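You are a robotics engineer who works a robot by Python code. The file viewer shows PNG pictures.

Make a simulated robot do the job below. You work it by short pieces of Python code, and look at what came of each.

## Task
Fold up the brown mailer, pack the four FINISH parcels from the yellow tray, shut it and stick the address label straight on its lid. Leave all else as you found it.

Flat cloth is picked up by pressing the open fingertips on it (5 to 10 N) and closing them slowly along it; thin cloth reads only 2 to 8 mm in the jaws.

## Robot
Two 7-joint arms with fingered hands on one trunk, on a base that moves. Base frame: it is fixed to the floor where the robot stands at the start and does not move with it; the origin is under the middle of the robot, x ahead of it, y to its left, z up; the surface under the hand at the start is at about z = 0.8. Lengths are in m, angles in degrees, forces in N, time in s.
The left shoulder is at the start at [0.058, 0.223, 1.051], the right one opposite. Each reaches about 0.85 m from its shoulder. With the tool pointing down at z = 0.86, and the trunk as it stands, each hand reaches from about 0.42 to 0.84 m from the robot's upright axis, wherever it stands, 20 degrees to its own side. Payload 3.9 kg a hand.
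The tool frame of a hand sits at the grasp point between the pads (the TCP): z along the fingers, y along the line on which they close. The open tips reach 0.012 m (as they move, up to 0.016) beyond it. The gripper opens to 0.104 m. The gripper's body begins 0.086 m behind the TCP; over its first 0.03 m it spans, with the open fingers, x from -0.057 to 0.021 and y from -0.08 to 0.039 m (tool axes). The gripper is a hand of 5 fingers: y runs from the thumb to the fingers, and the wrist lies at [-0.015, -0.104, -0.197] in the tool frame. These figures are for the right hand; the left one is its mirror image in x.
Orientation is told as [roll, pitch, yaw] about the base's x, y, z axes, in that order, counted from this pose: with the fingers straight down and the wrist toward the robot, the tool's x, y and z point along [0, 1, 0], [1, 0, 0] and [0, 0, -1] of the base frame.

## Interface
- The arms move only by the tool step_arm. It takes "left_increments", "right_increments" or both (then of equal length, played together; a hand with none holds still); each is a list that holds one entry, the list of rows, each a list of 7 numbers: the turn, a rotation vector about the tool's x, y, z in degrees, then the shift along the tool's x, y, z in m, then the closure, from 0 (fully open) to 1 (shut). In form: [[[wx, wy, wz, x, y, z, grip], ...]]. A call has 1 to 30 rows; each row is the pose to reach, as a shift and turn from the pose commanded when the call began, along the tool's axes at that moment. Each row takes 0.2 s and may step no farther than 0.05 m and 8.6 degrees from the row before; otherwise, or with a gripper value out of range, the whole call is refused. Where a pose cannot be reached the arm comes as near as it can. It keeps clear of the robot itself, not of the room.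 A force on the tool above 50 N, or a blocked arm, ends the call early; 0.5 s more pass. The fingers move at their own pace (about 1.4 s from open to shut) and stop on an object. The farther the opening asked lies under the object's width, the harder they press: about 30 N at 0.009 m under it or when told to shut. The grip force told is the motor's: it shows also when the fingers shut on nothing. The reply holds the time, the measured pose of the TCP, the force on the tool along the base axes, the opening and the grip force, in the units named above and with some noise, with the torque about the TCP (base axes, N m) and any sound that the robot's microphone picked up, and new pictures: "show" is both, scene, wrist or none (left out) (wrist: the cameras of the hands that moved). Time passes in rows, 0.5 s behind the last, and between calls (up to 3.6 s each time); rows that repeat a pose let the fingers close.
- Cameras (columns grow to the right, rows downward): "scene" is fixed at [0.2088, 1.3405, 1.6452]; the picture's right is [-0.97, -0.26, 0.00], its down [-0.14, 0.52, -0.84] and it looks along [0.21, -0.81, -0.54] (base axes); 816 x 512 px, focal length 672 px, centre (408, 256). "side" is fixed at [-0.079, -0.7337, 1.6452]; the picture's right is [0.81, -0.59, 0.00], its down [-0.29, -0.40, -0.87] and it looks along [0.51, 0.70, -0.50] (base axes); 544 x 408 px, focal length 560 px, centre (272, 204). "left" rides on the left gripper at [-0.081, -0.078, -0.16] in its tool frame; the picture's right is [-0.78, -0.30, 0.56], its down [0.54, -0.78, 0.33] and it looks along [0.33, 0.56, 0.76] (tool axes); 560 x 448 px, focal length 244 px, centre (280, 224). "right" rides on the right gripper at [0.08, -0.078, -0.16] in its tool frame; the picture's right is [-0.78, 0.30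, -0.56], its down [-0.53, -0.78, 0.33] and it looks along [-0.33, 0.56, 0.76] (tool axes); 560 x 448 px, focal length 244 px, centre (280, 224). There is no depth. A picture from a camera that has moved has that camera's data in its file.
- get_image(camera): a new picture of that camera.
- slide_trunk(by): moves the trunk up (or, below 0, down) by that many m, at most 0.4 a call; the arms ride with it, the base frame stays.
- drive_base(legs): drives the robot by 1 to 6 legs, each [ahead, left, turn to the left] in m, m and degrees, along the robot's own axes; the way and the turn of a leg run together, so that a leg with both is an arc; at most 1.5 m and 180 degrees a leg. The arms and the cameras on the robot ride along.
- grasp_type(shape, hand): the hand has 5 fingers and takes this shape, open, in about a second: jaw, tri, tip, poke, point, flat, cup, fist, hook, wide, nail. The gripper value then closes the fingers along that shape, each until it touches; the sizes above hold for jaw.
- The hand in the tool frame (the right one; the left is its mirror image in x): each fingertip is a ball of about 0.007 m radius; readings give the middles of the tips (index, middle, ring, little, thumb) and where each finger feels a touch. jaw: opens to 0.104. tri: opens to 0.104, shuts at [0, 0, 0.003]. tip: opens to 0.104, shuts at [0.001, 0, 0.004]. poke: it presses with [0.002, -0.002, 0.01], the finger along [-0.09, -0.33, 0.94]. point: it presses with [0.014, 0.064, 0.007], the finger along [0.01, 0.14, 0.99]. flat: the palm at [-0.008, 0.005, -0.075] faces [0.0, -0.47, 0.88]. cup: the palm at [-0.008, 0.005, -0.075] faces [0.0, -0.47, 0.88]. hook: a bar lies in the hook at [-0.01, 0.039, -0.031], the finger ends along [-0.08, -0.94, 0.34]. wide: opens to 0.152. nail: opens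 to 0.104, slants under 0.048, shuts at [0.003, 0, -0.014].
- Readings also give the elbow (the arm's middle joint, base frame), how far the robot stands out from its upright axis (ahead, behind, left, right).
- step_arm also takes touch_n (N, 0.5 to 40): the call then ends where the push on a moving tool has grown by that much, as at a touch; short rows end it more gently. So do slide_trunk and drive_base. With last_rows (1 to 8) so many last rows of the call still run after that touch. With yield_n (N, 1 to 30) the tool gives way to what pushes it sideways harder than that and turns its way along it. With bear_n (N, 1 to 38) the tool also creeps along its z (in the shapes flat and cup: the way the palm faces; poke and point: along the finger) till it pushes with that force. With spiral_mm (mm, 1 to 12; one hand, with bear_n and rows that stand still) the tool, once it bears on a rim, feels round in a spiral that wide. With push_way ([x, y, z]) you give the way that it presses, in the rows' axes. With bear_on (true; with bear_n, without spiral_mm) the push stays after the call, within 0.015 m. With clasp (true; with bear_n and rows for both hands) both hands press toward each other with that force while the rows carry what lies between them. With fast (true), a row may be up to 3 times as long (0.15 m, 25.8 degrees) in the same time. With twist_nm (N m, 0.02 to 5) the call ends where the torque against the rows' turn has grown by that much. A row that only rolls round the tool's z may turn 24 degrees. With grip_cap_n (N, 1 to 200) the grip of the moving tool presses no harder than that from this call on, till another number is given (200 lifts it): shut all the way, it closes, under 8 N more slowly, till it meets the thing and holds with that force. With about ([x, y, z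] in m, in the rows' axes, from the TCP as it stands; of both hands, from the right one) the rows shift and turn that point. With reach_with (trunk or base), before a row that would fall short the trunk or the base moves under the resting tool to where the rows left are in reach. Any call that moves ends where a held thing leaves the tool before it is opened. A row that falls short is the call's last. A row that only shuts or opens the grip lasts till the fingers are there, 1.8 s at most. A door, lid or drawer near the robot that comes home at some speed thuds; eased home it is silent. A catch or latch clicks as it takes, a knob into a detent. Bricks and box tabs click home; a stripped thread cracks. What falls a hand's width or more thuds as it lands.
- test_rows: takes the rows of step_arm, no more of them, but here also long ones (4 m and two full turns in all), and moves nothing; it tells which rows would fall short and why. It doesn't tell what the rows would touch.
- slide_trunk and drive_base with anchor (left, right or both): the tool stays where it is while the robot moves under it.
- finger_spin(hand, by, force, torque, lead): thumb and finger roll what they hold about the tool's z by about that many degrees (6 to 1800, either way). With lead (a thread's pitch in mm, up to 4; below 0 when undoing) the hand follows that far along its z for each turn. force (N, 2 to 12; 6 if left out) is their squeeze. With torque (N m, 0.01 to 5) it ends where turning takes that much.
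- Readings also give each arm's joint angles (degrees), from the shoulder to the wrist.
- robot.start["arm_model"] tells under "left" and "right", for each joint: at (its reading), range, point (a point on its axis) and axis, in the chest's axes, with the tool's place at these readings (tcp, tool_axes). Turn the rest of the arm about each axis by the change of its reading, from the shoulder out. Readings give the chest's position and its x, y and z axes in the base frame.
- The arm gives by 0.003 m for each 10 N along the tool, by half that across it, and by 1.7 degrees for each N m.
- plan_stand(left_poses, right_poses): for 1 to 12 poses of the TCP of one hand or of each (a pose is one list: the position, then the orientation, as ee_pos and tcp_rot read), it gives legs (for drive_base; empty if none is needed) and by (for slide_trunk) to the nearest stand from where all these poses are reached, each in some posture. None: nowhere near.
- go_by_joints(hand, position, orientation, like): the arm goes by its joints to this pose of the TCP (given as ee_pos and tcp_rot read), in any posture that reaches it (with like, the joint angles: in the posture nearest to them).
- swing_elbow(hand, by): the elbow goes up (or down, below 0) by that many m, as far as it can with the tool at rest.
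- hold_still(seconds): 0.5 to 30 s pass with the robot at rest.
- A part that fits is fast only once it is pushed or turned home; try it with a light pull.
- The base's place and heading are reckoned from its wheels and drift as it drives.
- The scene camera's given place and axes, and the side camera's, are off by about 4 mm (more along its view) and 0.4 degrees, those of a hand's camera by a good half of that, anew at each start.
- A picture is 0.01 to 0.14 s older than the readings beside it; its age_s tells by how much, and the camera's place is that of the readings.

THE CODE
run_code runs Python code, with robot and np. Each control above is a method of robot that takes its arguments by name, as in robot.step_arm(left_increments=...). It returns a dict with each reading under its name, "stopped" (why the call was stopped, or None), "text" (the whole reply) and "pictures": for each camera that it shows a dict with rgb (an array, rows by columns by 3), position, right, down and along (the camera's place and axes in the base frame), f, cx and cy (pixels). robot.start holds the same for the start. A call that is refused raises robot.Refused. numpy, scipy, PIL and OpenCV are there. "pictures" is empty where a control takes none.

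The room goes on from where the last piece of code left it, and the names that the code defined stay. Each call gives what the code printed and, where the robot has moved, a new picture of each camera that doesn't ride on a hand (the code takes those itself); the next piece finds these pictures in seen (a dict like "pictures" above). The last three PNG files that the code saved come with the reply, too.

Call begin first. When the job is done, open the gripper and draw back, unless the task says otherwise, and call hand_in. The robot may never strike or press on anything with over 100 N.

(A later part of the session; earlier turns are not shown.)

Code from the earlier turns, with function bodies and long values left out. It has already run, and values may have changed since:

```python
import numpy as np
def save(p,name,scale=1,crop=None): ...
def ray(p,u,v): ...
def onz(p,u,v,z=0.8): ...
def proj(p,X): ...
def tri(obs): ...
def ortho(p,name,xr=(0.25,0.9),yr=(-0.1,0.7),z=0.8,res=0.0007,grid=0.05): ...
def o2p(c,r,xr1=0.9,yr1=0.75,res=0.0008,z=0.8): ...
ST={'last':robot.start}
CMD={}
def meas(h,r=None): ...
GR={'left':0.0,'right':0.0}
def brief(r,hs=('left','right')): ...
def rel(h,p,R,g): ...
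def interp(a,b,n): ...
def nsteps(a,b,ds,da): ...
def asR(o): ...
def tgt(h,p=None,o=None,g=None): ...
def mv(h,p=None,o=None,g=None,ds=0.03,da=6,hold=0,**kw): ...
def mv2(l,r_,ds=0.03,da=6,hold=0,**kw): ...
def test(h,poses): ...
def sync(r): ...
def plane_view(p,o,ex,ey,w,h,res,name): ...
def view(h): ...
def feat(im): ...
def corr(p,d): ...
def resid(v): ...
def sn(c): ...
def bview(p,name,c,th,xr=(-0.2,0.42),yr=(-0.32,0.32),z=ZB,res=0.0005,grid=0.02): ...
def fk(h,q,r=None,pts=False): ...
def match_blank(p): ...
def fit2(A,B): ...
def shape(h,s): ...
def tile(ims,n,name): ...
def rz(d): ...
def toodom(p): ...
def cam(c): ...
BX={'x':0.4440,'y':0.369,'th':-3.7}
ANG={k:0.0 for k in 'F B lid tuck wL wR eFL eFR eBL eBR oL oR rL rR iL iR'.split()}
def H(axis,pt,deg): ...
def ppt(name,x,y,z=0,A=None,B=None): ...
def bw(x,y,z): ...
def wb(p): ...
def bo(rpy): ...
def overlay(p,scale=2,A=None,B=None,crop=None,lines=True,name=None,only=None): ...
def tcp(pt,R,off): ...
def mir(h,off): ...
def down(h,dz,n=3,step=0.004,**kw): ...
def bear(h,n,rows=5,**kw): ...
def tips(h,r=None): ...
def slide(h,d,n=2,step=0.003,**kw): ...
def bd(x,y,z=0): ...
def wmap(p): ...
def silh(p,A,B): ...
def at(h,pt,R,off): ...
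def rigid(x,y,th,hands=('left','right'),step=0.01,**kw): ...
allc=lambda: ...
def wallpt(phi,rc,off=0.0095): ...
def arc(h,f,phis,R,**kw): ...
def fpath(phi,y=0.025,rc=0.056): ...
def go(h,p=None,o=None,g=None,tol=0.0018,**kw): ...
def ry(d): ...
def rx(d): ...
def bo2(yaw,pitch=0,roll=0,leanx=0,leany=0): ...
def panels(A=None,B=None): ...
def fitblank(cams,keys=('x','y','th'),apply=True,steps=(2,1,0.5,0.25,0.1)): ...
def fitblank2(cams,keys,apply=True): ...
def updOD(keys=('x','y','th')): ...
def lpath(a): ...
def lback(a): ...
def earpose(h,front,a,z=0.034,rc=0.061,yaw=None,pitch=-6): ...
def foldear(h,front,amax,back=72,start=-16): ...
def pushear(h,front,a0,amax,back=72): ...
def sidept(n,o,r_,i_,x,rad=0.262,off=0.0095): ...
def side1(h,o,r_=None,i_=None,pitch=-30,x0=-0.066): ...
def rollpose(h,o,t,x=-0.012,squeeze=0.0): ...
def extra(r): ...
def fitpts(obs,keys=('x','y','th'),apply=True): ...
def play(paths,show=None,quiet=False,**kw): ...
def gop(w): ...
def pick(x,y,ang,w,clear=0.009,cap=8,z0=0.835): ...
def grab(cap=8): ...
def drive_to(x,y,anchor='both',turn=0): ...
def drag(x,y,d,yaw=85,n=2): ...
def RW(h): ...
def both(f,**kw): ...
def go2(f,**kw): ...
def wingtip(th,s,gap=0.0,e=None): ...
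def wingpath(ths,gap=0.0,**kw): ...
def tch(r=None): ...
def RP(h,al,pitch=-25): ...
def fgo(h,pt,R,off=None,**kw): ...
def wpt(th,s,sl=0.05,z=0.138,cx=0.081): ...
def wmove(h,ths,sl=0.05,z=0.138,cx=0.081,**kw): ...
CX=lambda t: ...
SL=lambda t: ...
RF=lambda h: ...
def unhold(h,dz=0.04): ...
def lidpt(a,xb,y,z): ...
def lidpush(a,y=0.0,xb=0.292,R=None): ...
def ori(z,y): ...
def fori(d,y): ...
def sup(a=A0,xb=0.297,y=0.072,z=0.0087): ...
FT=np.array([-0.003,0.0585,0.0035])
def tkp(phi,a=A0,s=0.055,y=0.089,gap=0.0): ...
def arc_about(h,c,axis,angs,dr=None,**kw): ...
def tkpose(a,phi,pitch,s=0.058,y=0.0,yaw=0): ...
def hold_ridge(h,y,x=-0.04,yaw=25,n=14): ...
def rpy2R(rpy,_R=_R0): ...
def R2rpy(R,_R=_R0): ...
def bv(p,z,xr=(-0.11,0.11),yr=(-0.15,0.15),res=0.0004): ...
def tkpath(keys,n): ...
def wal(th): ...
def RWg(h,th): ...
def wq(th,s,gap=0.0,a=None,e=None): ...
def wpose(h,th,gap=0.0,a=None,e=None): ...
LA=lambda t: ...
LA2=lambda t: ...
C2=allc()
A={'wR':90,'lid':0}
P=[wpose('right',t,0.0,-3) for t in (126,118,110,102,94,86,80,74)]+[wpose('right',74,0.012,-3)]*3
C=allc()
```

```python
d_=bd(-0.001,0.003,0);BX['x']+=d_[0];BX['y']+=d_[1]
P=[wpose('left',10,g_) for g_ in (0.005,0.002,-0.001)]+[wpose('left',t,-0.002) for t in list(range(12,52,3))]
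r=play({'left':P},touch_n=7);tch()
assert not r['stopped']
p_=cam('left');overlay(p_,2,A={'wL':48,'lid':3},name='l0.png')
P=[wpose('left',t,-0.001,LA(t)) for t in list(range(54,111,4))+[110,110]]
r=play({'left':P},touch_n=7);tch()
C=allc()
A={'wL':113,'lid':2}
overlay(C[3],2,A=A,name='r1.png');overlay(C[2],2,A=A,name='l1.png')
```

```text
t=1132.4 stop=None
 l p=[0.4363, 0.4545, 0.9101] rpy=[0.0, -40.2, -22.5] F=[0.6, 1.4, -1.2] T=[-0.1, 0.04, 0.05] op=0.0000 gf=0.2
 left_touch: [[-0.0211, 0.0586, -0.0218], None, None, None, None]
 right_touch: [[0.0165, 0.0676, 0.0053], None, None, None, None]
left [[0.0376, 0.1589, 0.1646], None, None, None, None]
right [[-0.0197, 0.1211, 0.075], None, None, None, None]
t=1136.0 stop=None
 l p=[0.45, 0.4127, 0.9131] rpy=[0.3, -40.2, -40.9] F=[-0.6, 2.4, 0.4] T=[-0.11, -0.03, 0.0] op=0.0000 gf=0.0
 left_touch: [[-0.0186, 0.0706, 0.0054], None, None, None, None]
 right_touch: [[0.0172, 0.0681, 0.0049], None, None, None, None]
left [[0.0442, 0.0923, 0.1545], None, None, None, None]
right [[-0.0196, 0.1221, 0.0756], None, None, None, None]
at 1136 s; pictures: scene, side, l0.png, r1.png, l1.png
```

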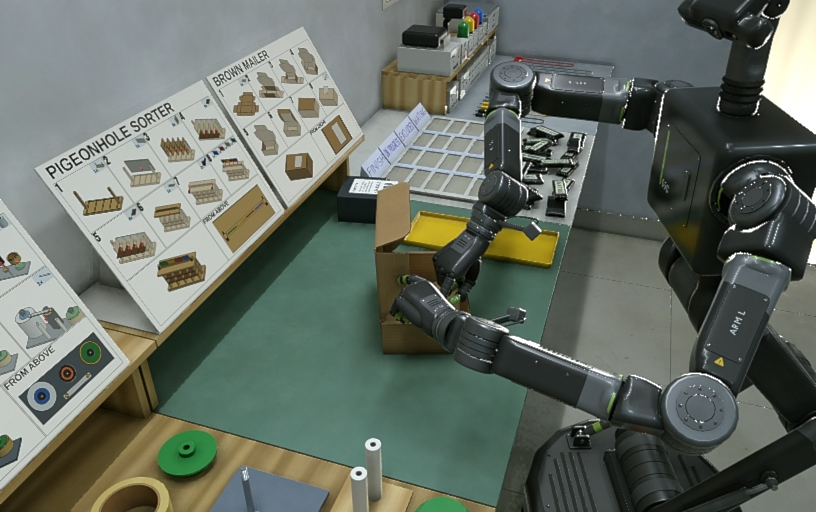

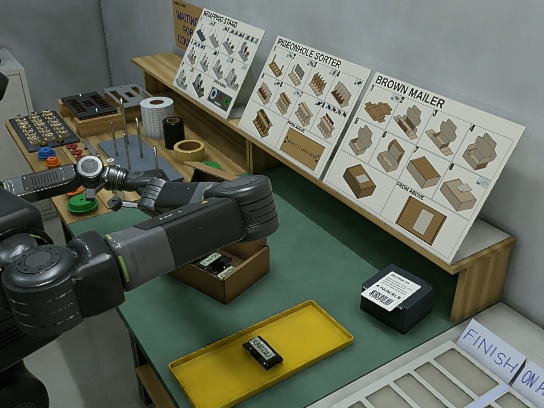

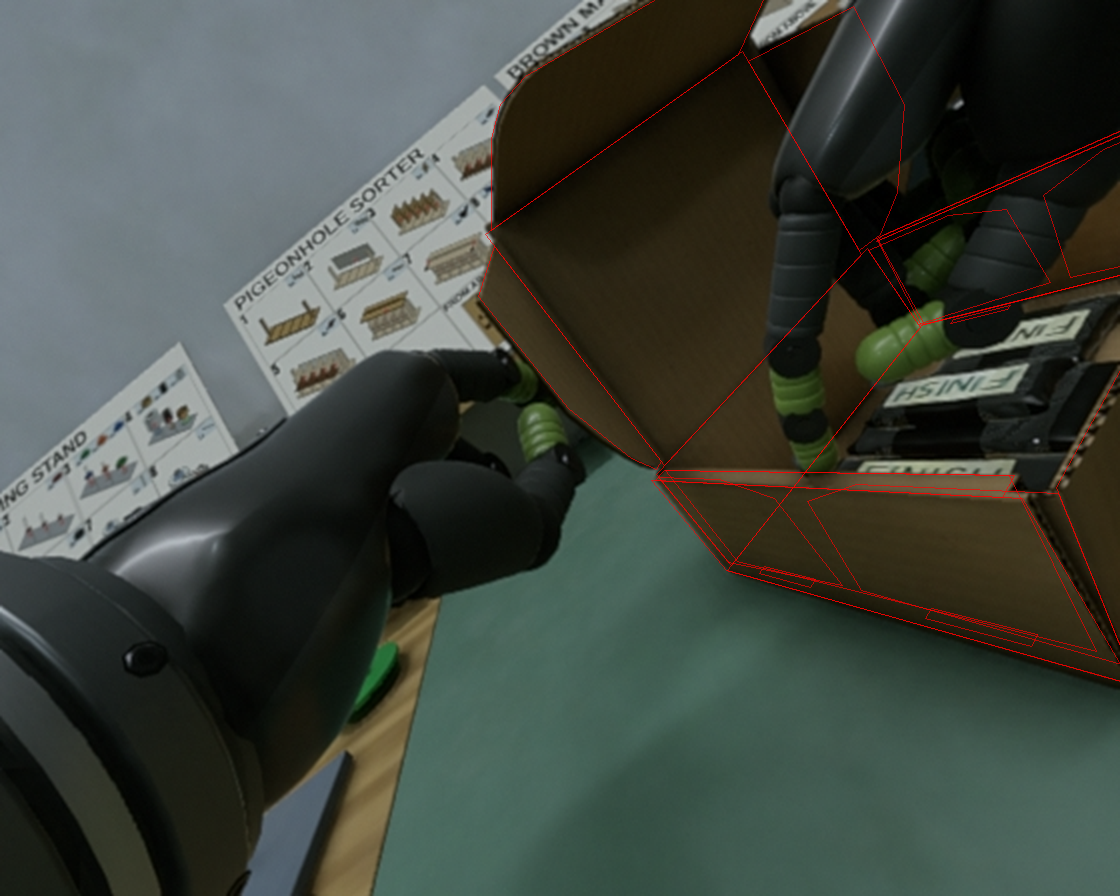

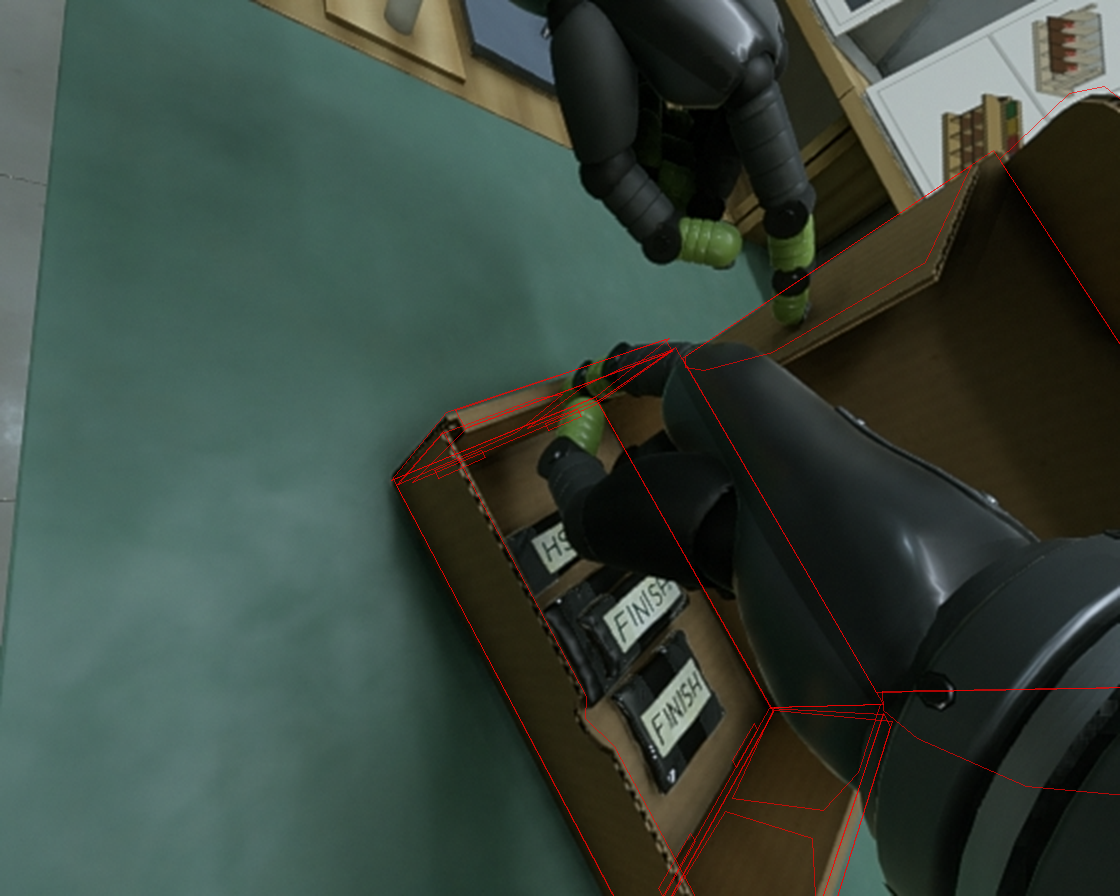

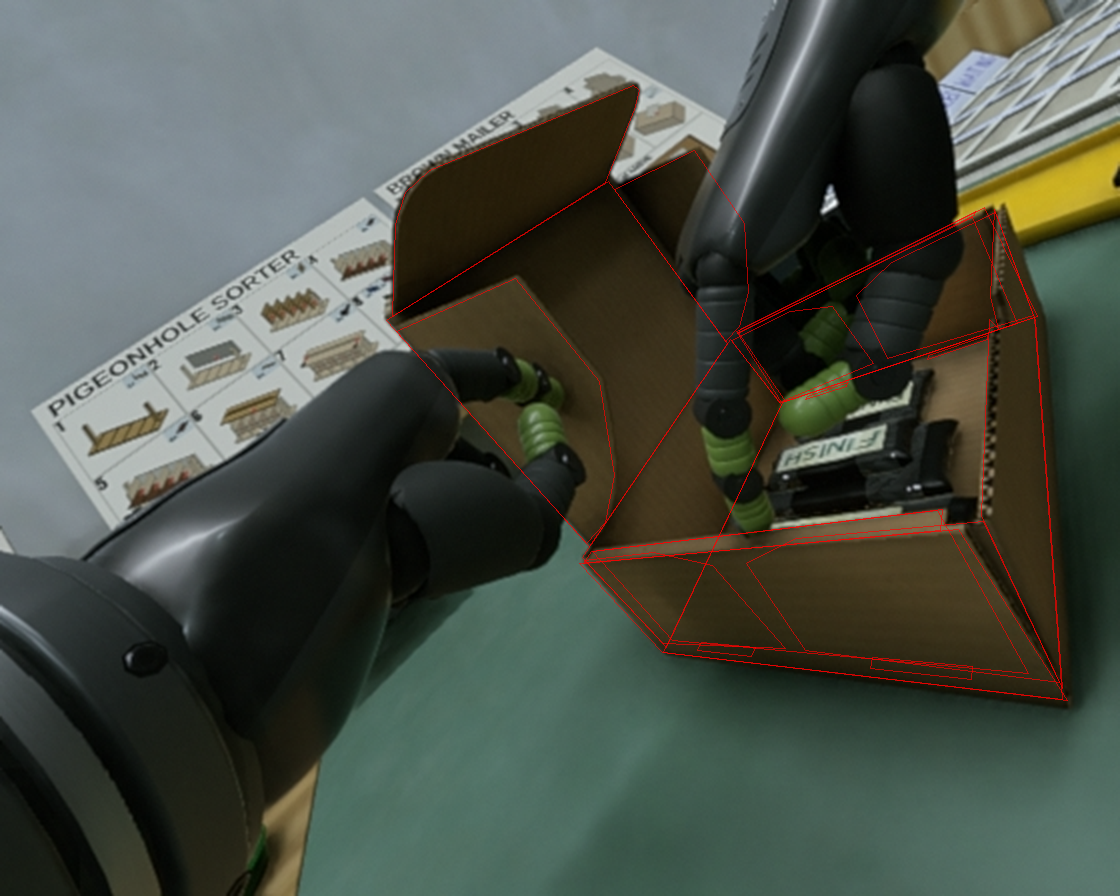

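```python
P=[wpose('left',t,-0.001,-4) for t in (113,116,119,122,125,128,130,131,131,131,131)]
r=play({'left':P},touch_n=7);tch()
P=[wpose('left',t,0.0,-3) for t in (124,116,108,100,92,84,78,74)]+[wpose('left',74,0.012,-3)]*3
r=play({'left':P})
C=allc()
ANG.update(wL=94,lid=-1)
overlay(C[3],3,name='r1.png',crop=(260,20,560,240))
unhold('right',0.05)
fgo('right',(-0.07,-0.05,0.15),bo2(35,0),quiet=True)
go2(lambda h,s:(bw(-0.10,0.19*s,0.17),bo2(-40*s,0)))
C=allc()
overlay(C[3],2,name='r2.png');overlay(C[2],2,name='l1.png')
```

```text
t=1138.6 stop=None
 l p=[0.4649, 0.4, 0.912] rpy=[0.2, -40.5, -46.1] F=[-1.2, 2.1, -0.2] T=[-0.13, -0.05, -0.03] op=0.0958 gf=0.0
 left_touch: [[-0.0101, 0.0676, 0.0058], None, None, None, None]
 right_touch: [[0.0165, 0.068, 0.0061], None, None, None, None]
left [[0.0561, 0.0808, 0.1515], None, None, None, None]
right [[-0.0195, 0.1213, 0.0742], None, None, None, None]
t=1141.9 stop=None
 l p=[0.4359, 0.4509, 0.9115] rpy=[0.1, -40.1, -29.8] F=[0.8, -1.3, -0.1] T=[-0.01, -0.02, -0.01] op=0.0000 gf=0.0
 right_touch: [[0.0166, 0.0681, 0.0047], None, None, None, None]
t=1149.3 stop=None
 l p=[0.3144, 0.4144, 0.9709] rpy=[-0.1, 0.1, -24.0] F=[-0.9, -0.6, -0.8] T=[0.01, 0.0, -0.01] op=0.0000 gf=0.0
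 r p=[0.4206, 0.0501, 0.9693] rpy=[0.2, -0.1, 56.3] F=[0.1, 0.4, -0.3] T=[-0.01, 0.05, -0.02] op=0.0960 gf=0.1
at 1149 s; pictures: scene, side, r1.png, r2.png, l1.png
```

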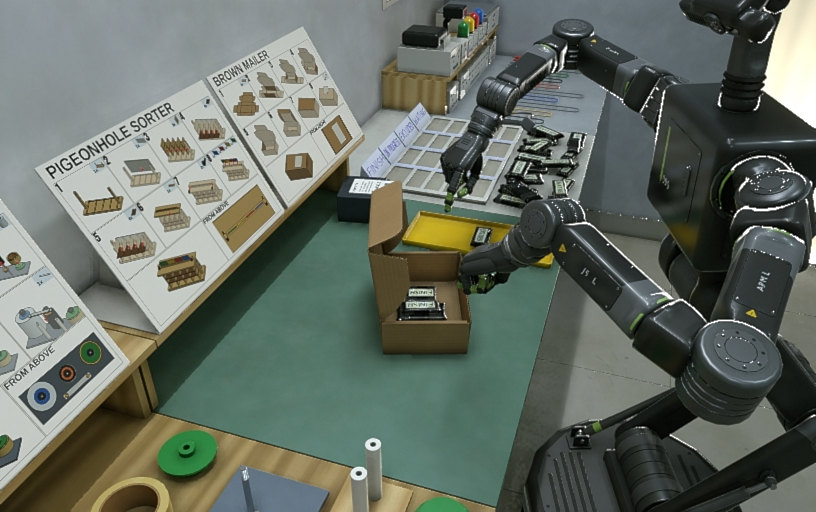

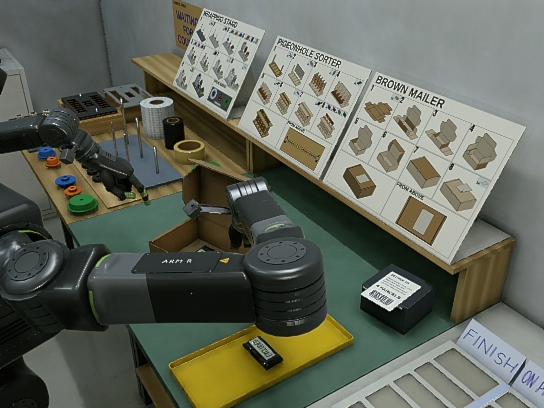

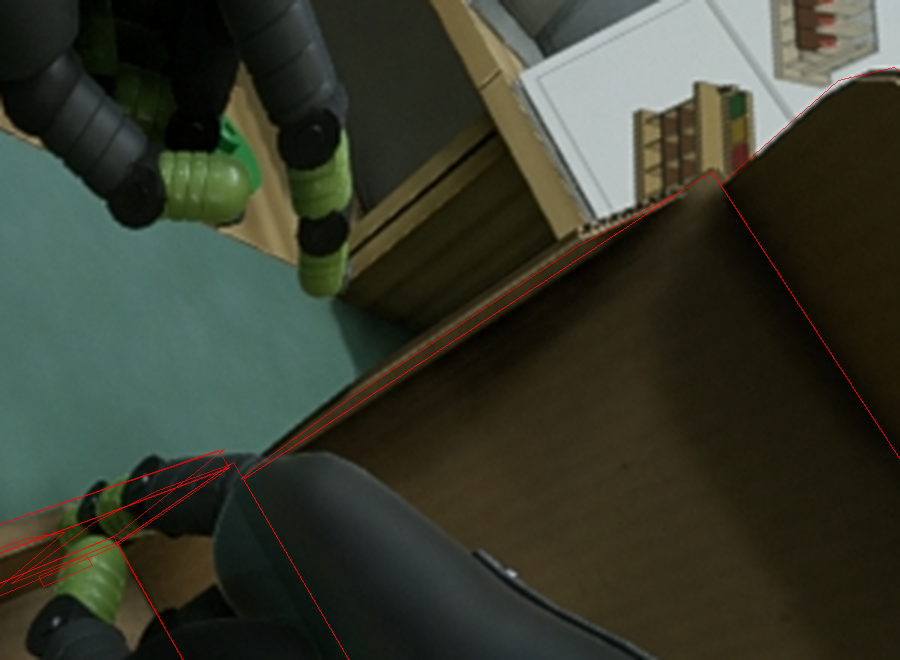

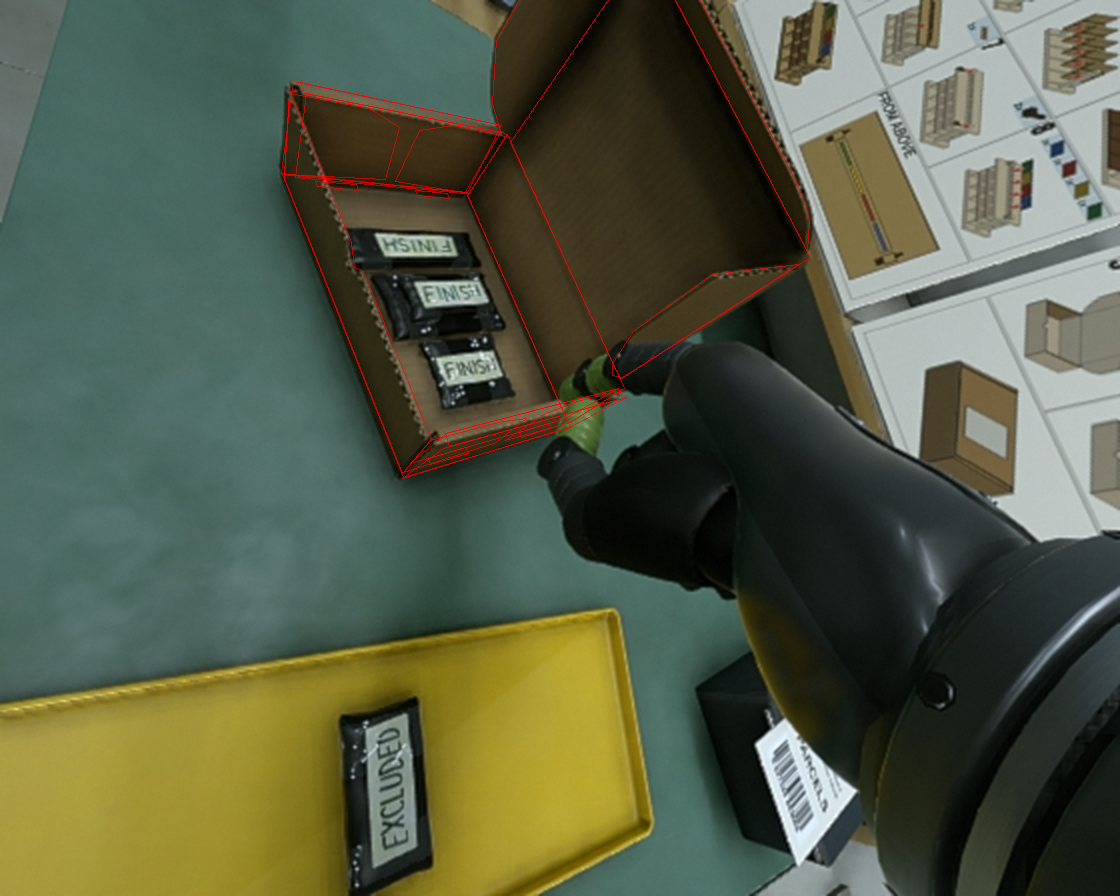

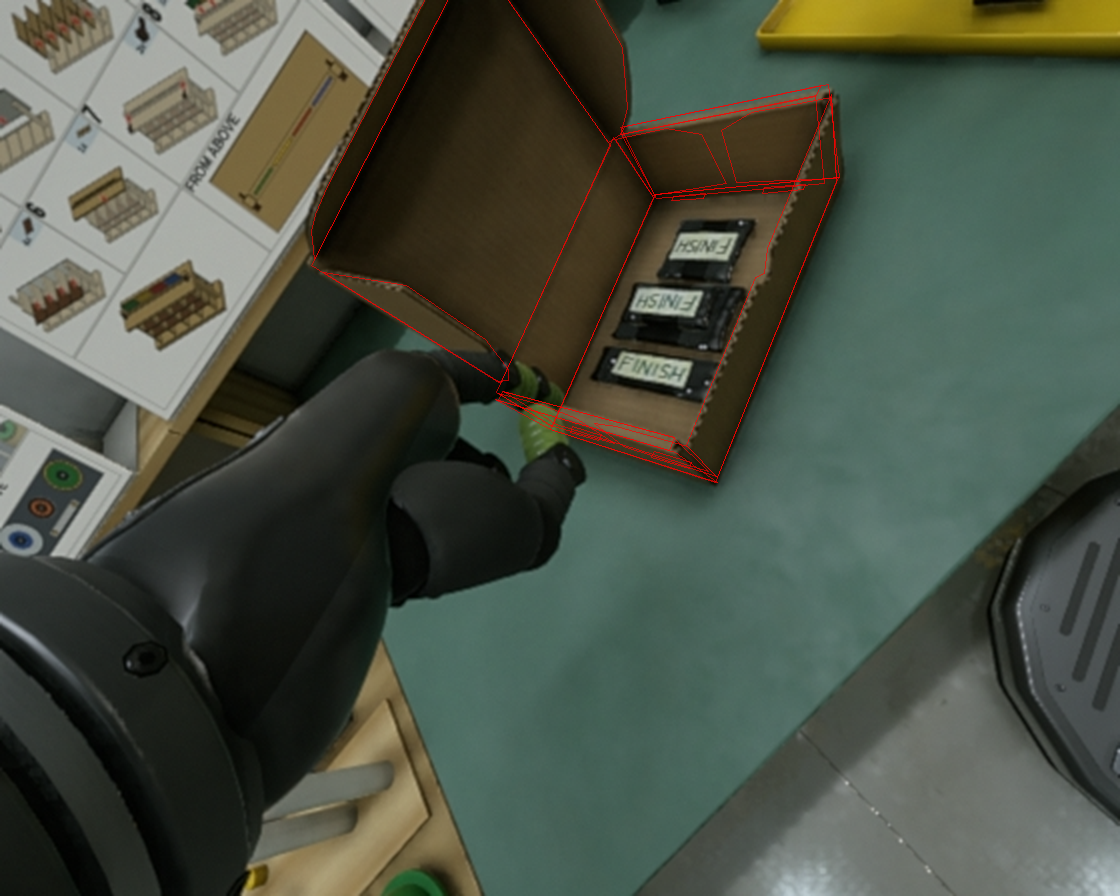

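```python
ANG['wL']=93
tile([bv(C[0],0.011),bv(C[2],0.011),bv(C[3],0.077),bv(C[2],0.077)],2,'o.png')
RT=bo2(0,-22)
def tkf(a,phi,s=0.022,y=0.008,gap=0.0,R=None):
    R=RT if R is None else R
    return (tcp(ppt('tuck',0.307+s,y,-0.0087-gap,A={'lid':a,'tuck':phi}),R,FT),R,GR['right'])
print(test('right',[tkf(-1,70,gap=0.03)[:2],tkf(30,77)[:2],tkf(60,77)[:2]]))
shape('right','jaw')
go('right',tcp(bw(-0.02,-0.05,0.30),RT,FT),RT,quiet=True)
go('right',*tkf(-1,70,gap=0.03)[:2],quiet=True)
go('right',*tkf(-1,70,gap=0.008)[:2])
print(ST['last']['right_joint angles'],ST['last']['right_elbow'])
p_=cam('right');overlay(p_,2,name='r1.png')
```

```text
every row is in reach
right fingertips at the last pose, as now bent (base frame): [[0.396, 0.267, 0.957], [0.32, 0.22, 0.983], [0.319, 0.204, 0.988], [0.321, 0.192, 0.991], [0.357, 0.26, 0.97]]
t=1155.9 stop=None
 r p=[0.4906, 0.2791, 1.0339] rpy=[0.0, -22.2, 16.2] F=[-0.5, 0.1, 1.2] T=[0.0, -0.03, 0.0] op=0.1016 gf=0.1
[108.3, 18.7, -106.0, 103.6, 41.0, -74.6, 97.0] [0.3418, -0.0788, 1.247]
at 1156 s; pictures: scene, side, o.png, r1.png
```

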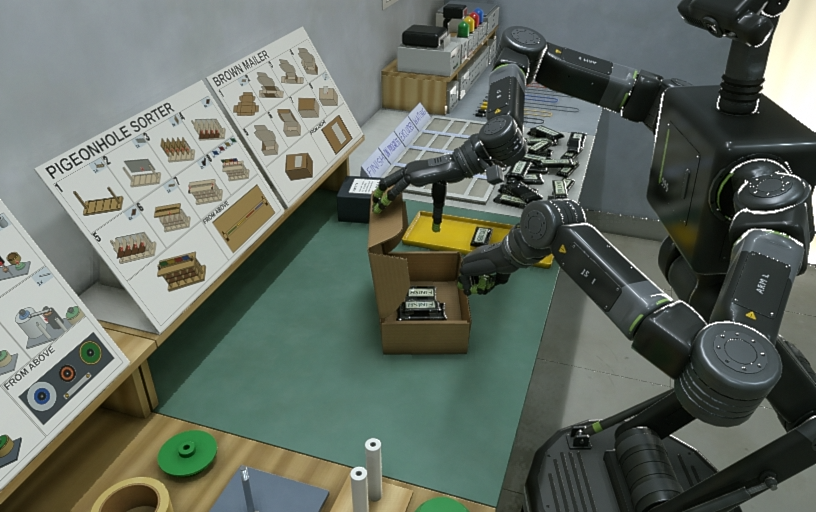

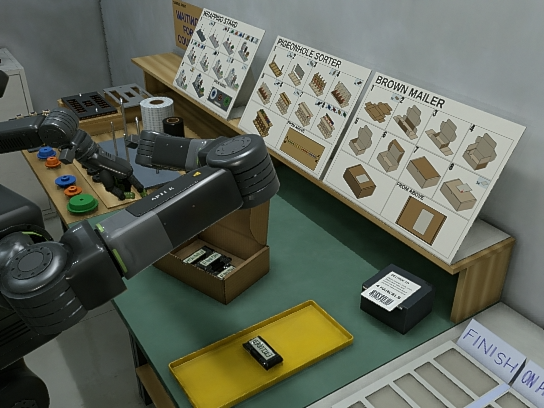

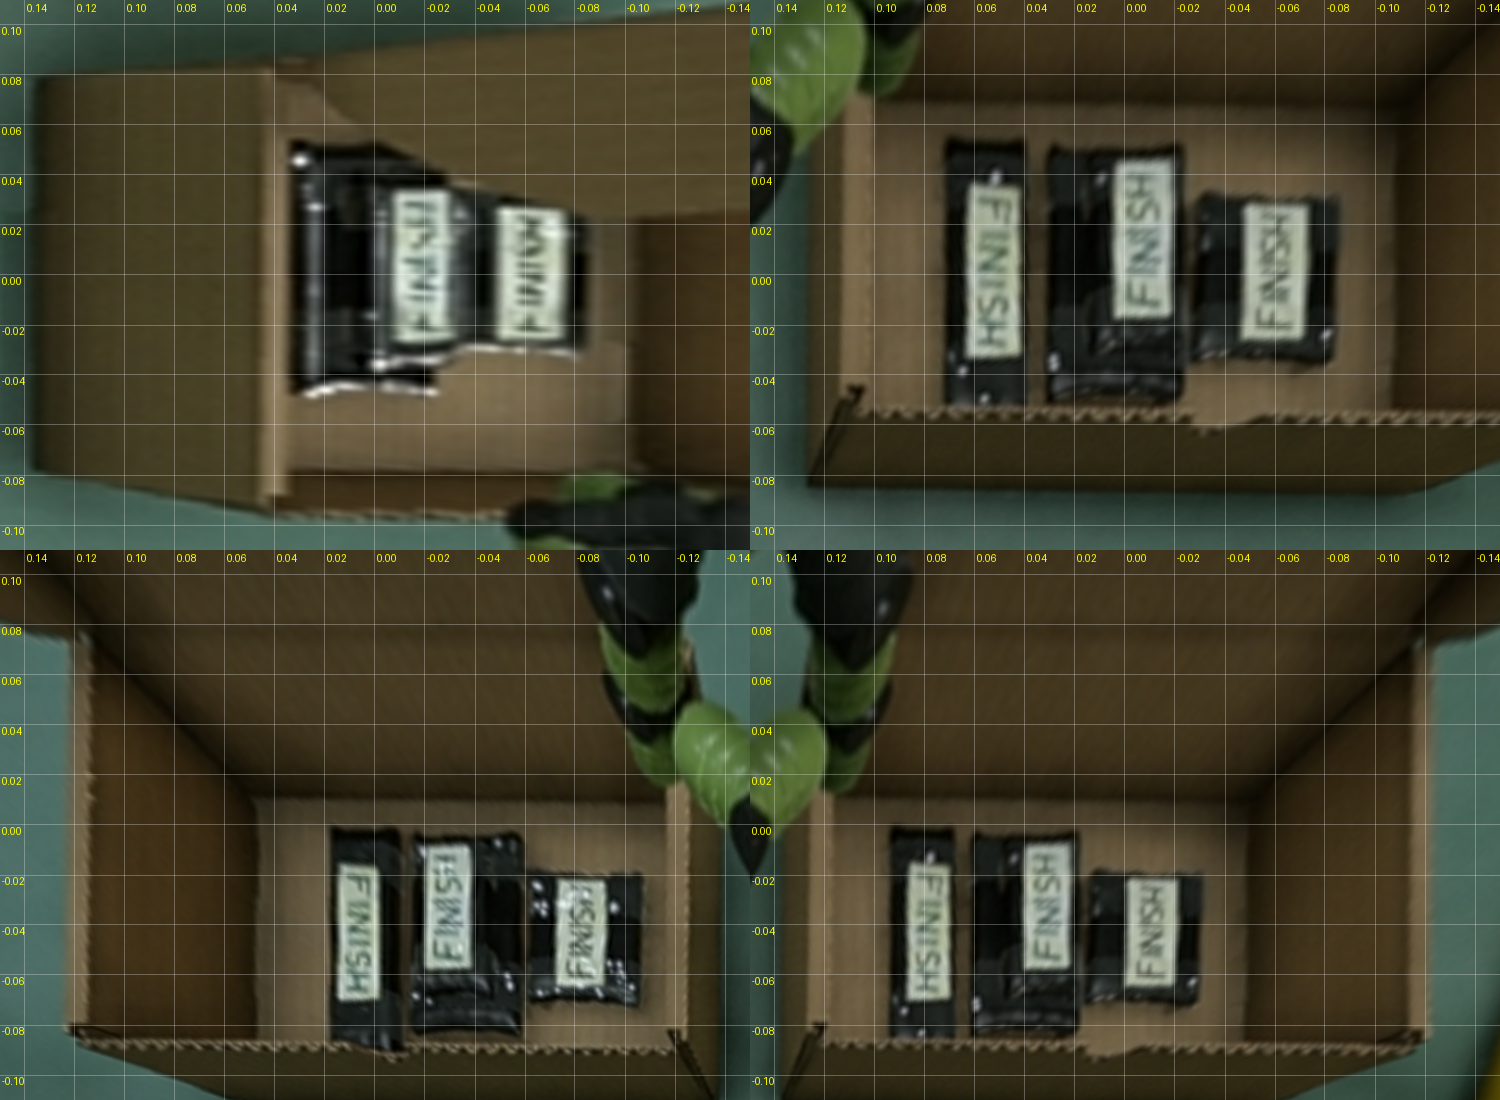

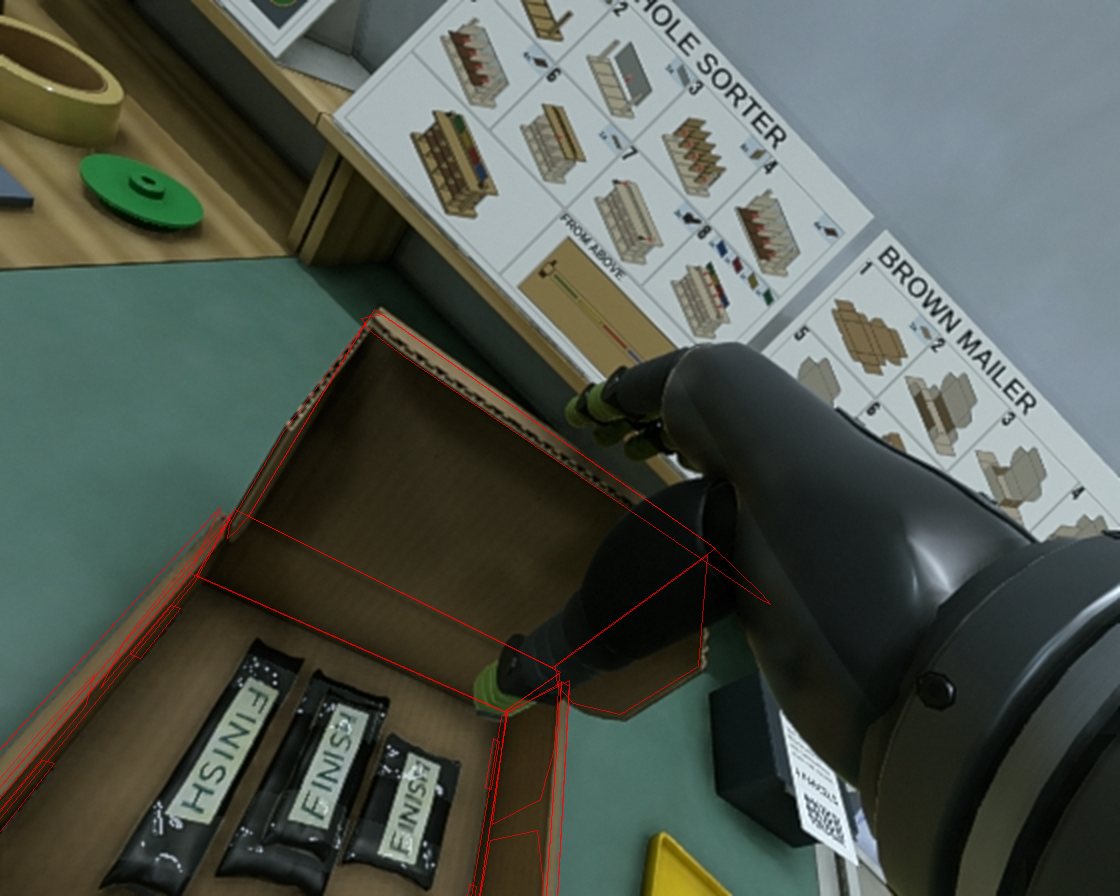

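```python
r=robot.swing_elbow(hand='right',by=-0.2);ST['last']=r;print(r['right_joint angles'],r['right_elbow']);CMD['right']=meas('right')
go('left',bw(-0.06,0.25,0.17),bo2(-55,0),quiet=True)
go('right',*tkf(-1,70,gap=0.005)[:2],quiet=True)
P=[tkf(-1,70,gap=0.002)]+[tkf(a,np.interp(a,[-1,12],[70,79])) for a in np.arange(0,37,2.0)];P+=[P[-1]]*2
r=play({'right':P},touch_n=7);tch()
C=allc()
A={'lid':36,'tuck':78}
overlay(C[3],2,A=A,name='r1.png');overlay(C[2],2,A=A,name='l1.png');overlay(C[0],3,A=A,name='s1.png',crop=(310,130,540,380))
```

```text
[69.7, 14.5, -61.1, 103.3, 15.0, -93.6, 61.8] [0.3294, -0.0596, 1.0533]
t=1166.0 stop=None
 r p=[0.3868, 0.2478, 0.99] rpy=[-0.1, -22.9, 16.3] F=[-1.7, -1.0, 5.3] T=[0.03, -0.32, -0.02] op=0.1002 gf=0.1
 right_touch: [None, [-0.0113, 0.0606, 0.0108], None, None, None]
right [None, [-0.0177, -0.0015, 0.2037], None, None, None]
at 1166 s; pictures: scene, side, r1.png, l1.png, s1.png
```

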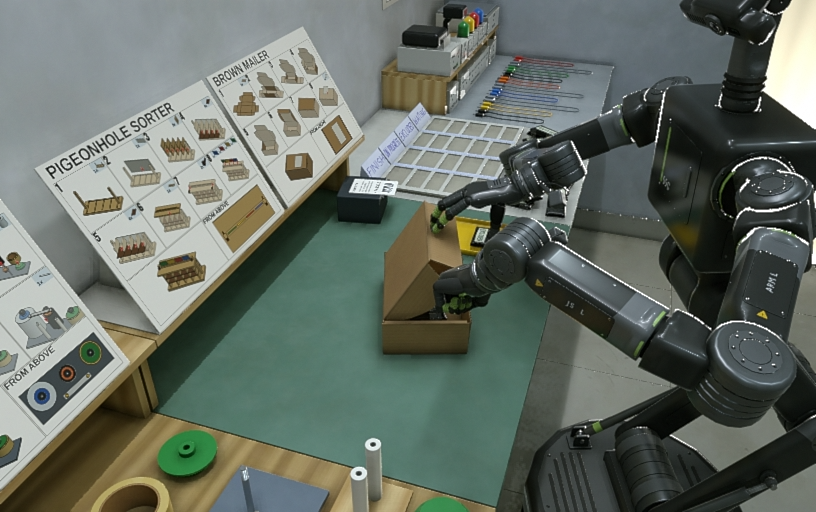

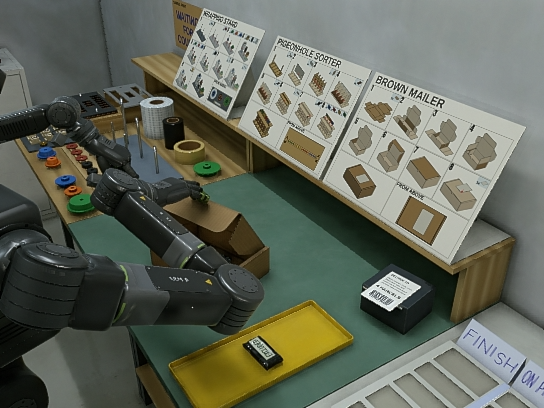

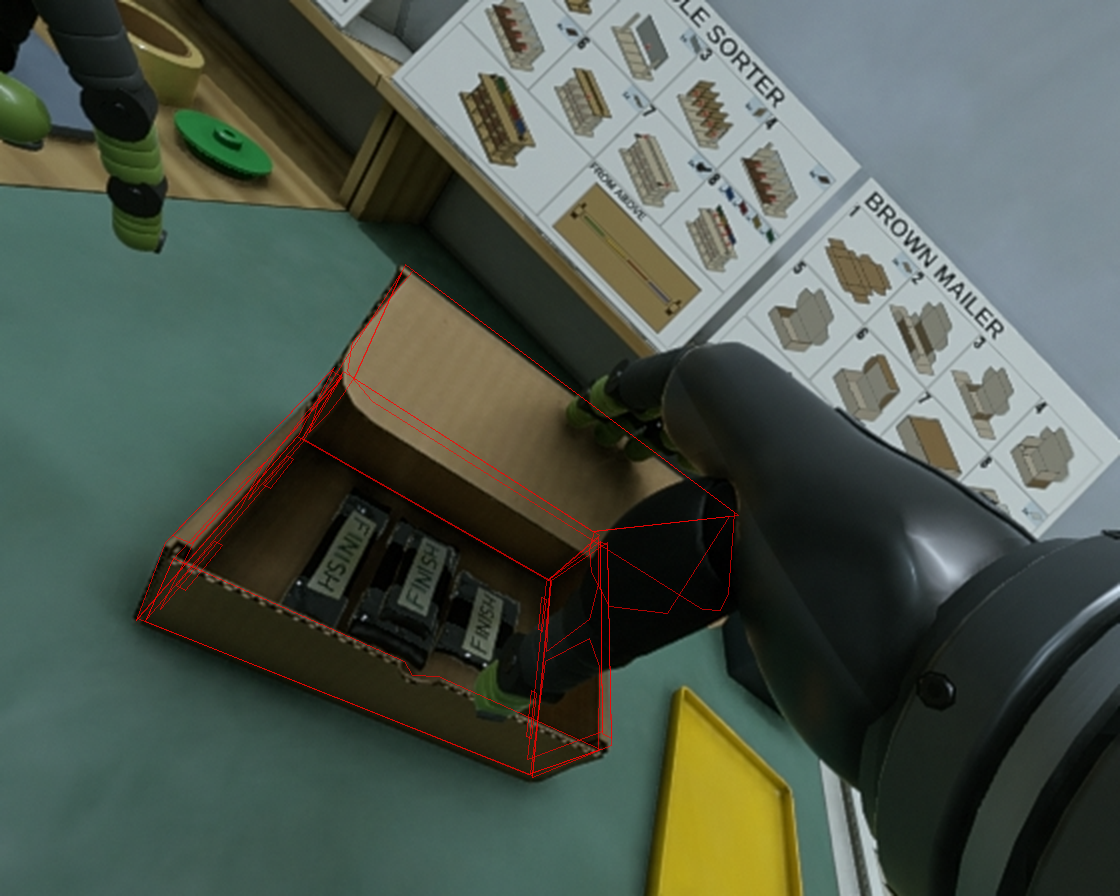

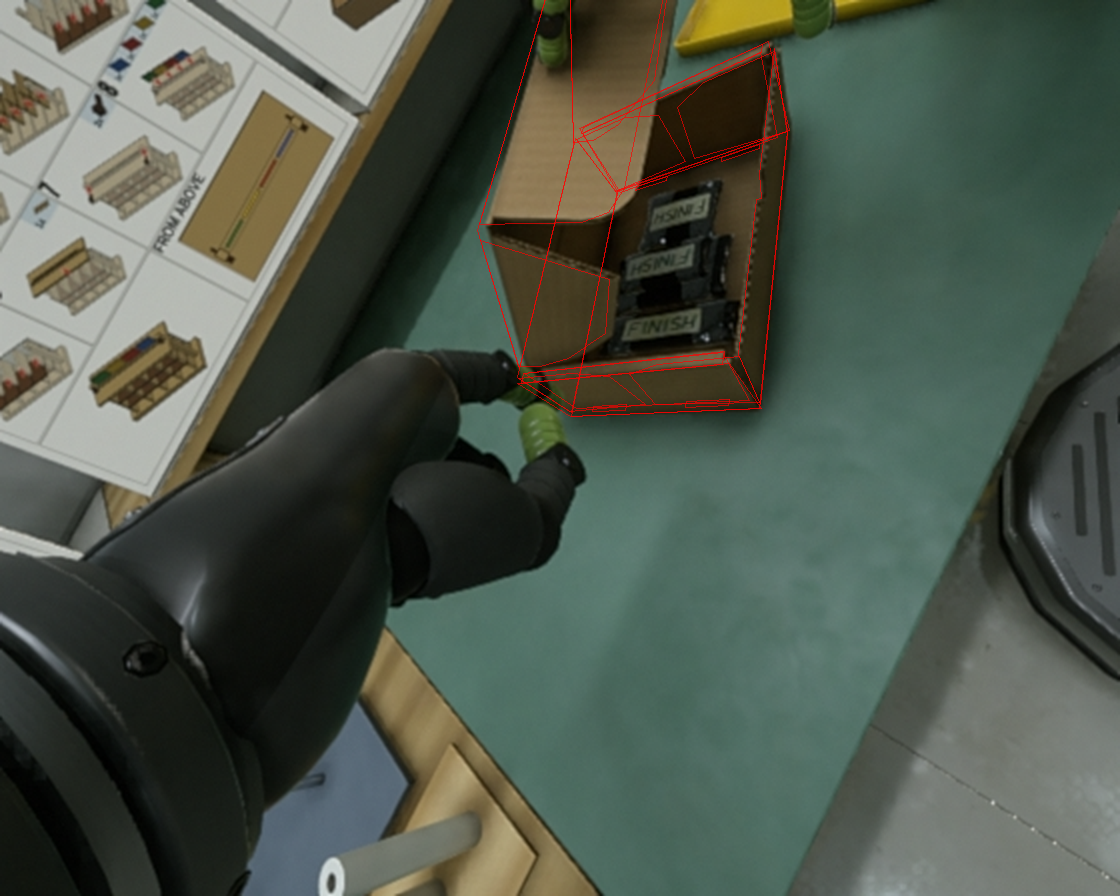

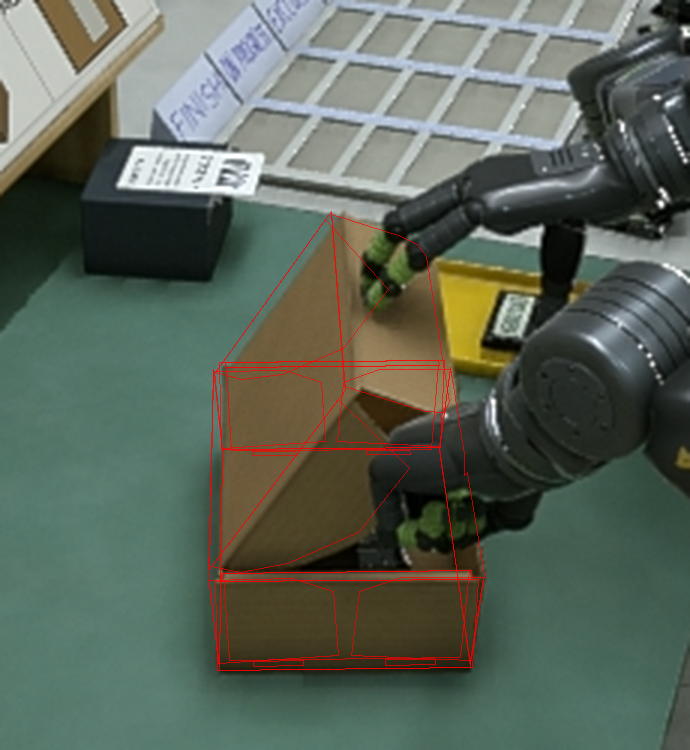

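```python
ANG.update(B=89,lid=34,tuck=80)
print(tkf(34,80,s=0.02)[0]-CMD['right'][0])
P=[tkf(a,80,s=np.interp(a,[34,54],[0.02,0.023])) for a in np.arange(35,56,2.0)];P+=[P[-1]]*3
r=play({'right':P},touch_n=6);tch()
C=allc()
A={'lid':55,'tuck':78}
overlay(C[3],2,A=A,name='r1.png');overlay(C[2],2,A=A,name='l1.png');overlay(C[1],4,A=A,name='s1.png',crop=(120,150,320,330))
```

```text
[-0.00403763 -0.00115777 -0.00133338]
t=1169.6 stop=None
 r p=[0.3442, 0.2357, 0.9371] rpy=[-0.2, -22.5, 16.2] F=[-1.3, -0.5, 2.1] T=[0.03, -0.1, 0.01] op=0.1039 gf=0.1
 right_touch: [None, [-0.0104, 0.0616, 0.0118], None, None, None]
right [None, [-0.0606, -0.0006, 0.1498], None, None, None]
at 1170 s; pictures: scene, side, r1.png, l1.png, s1.png
```

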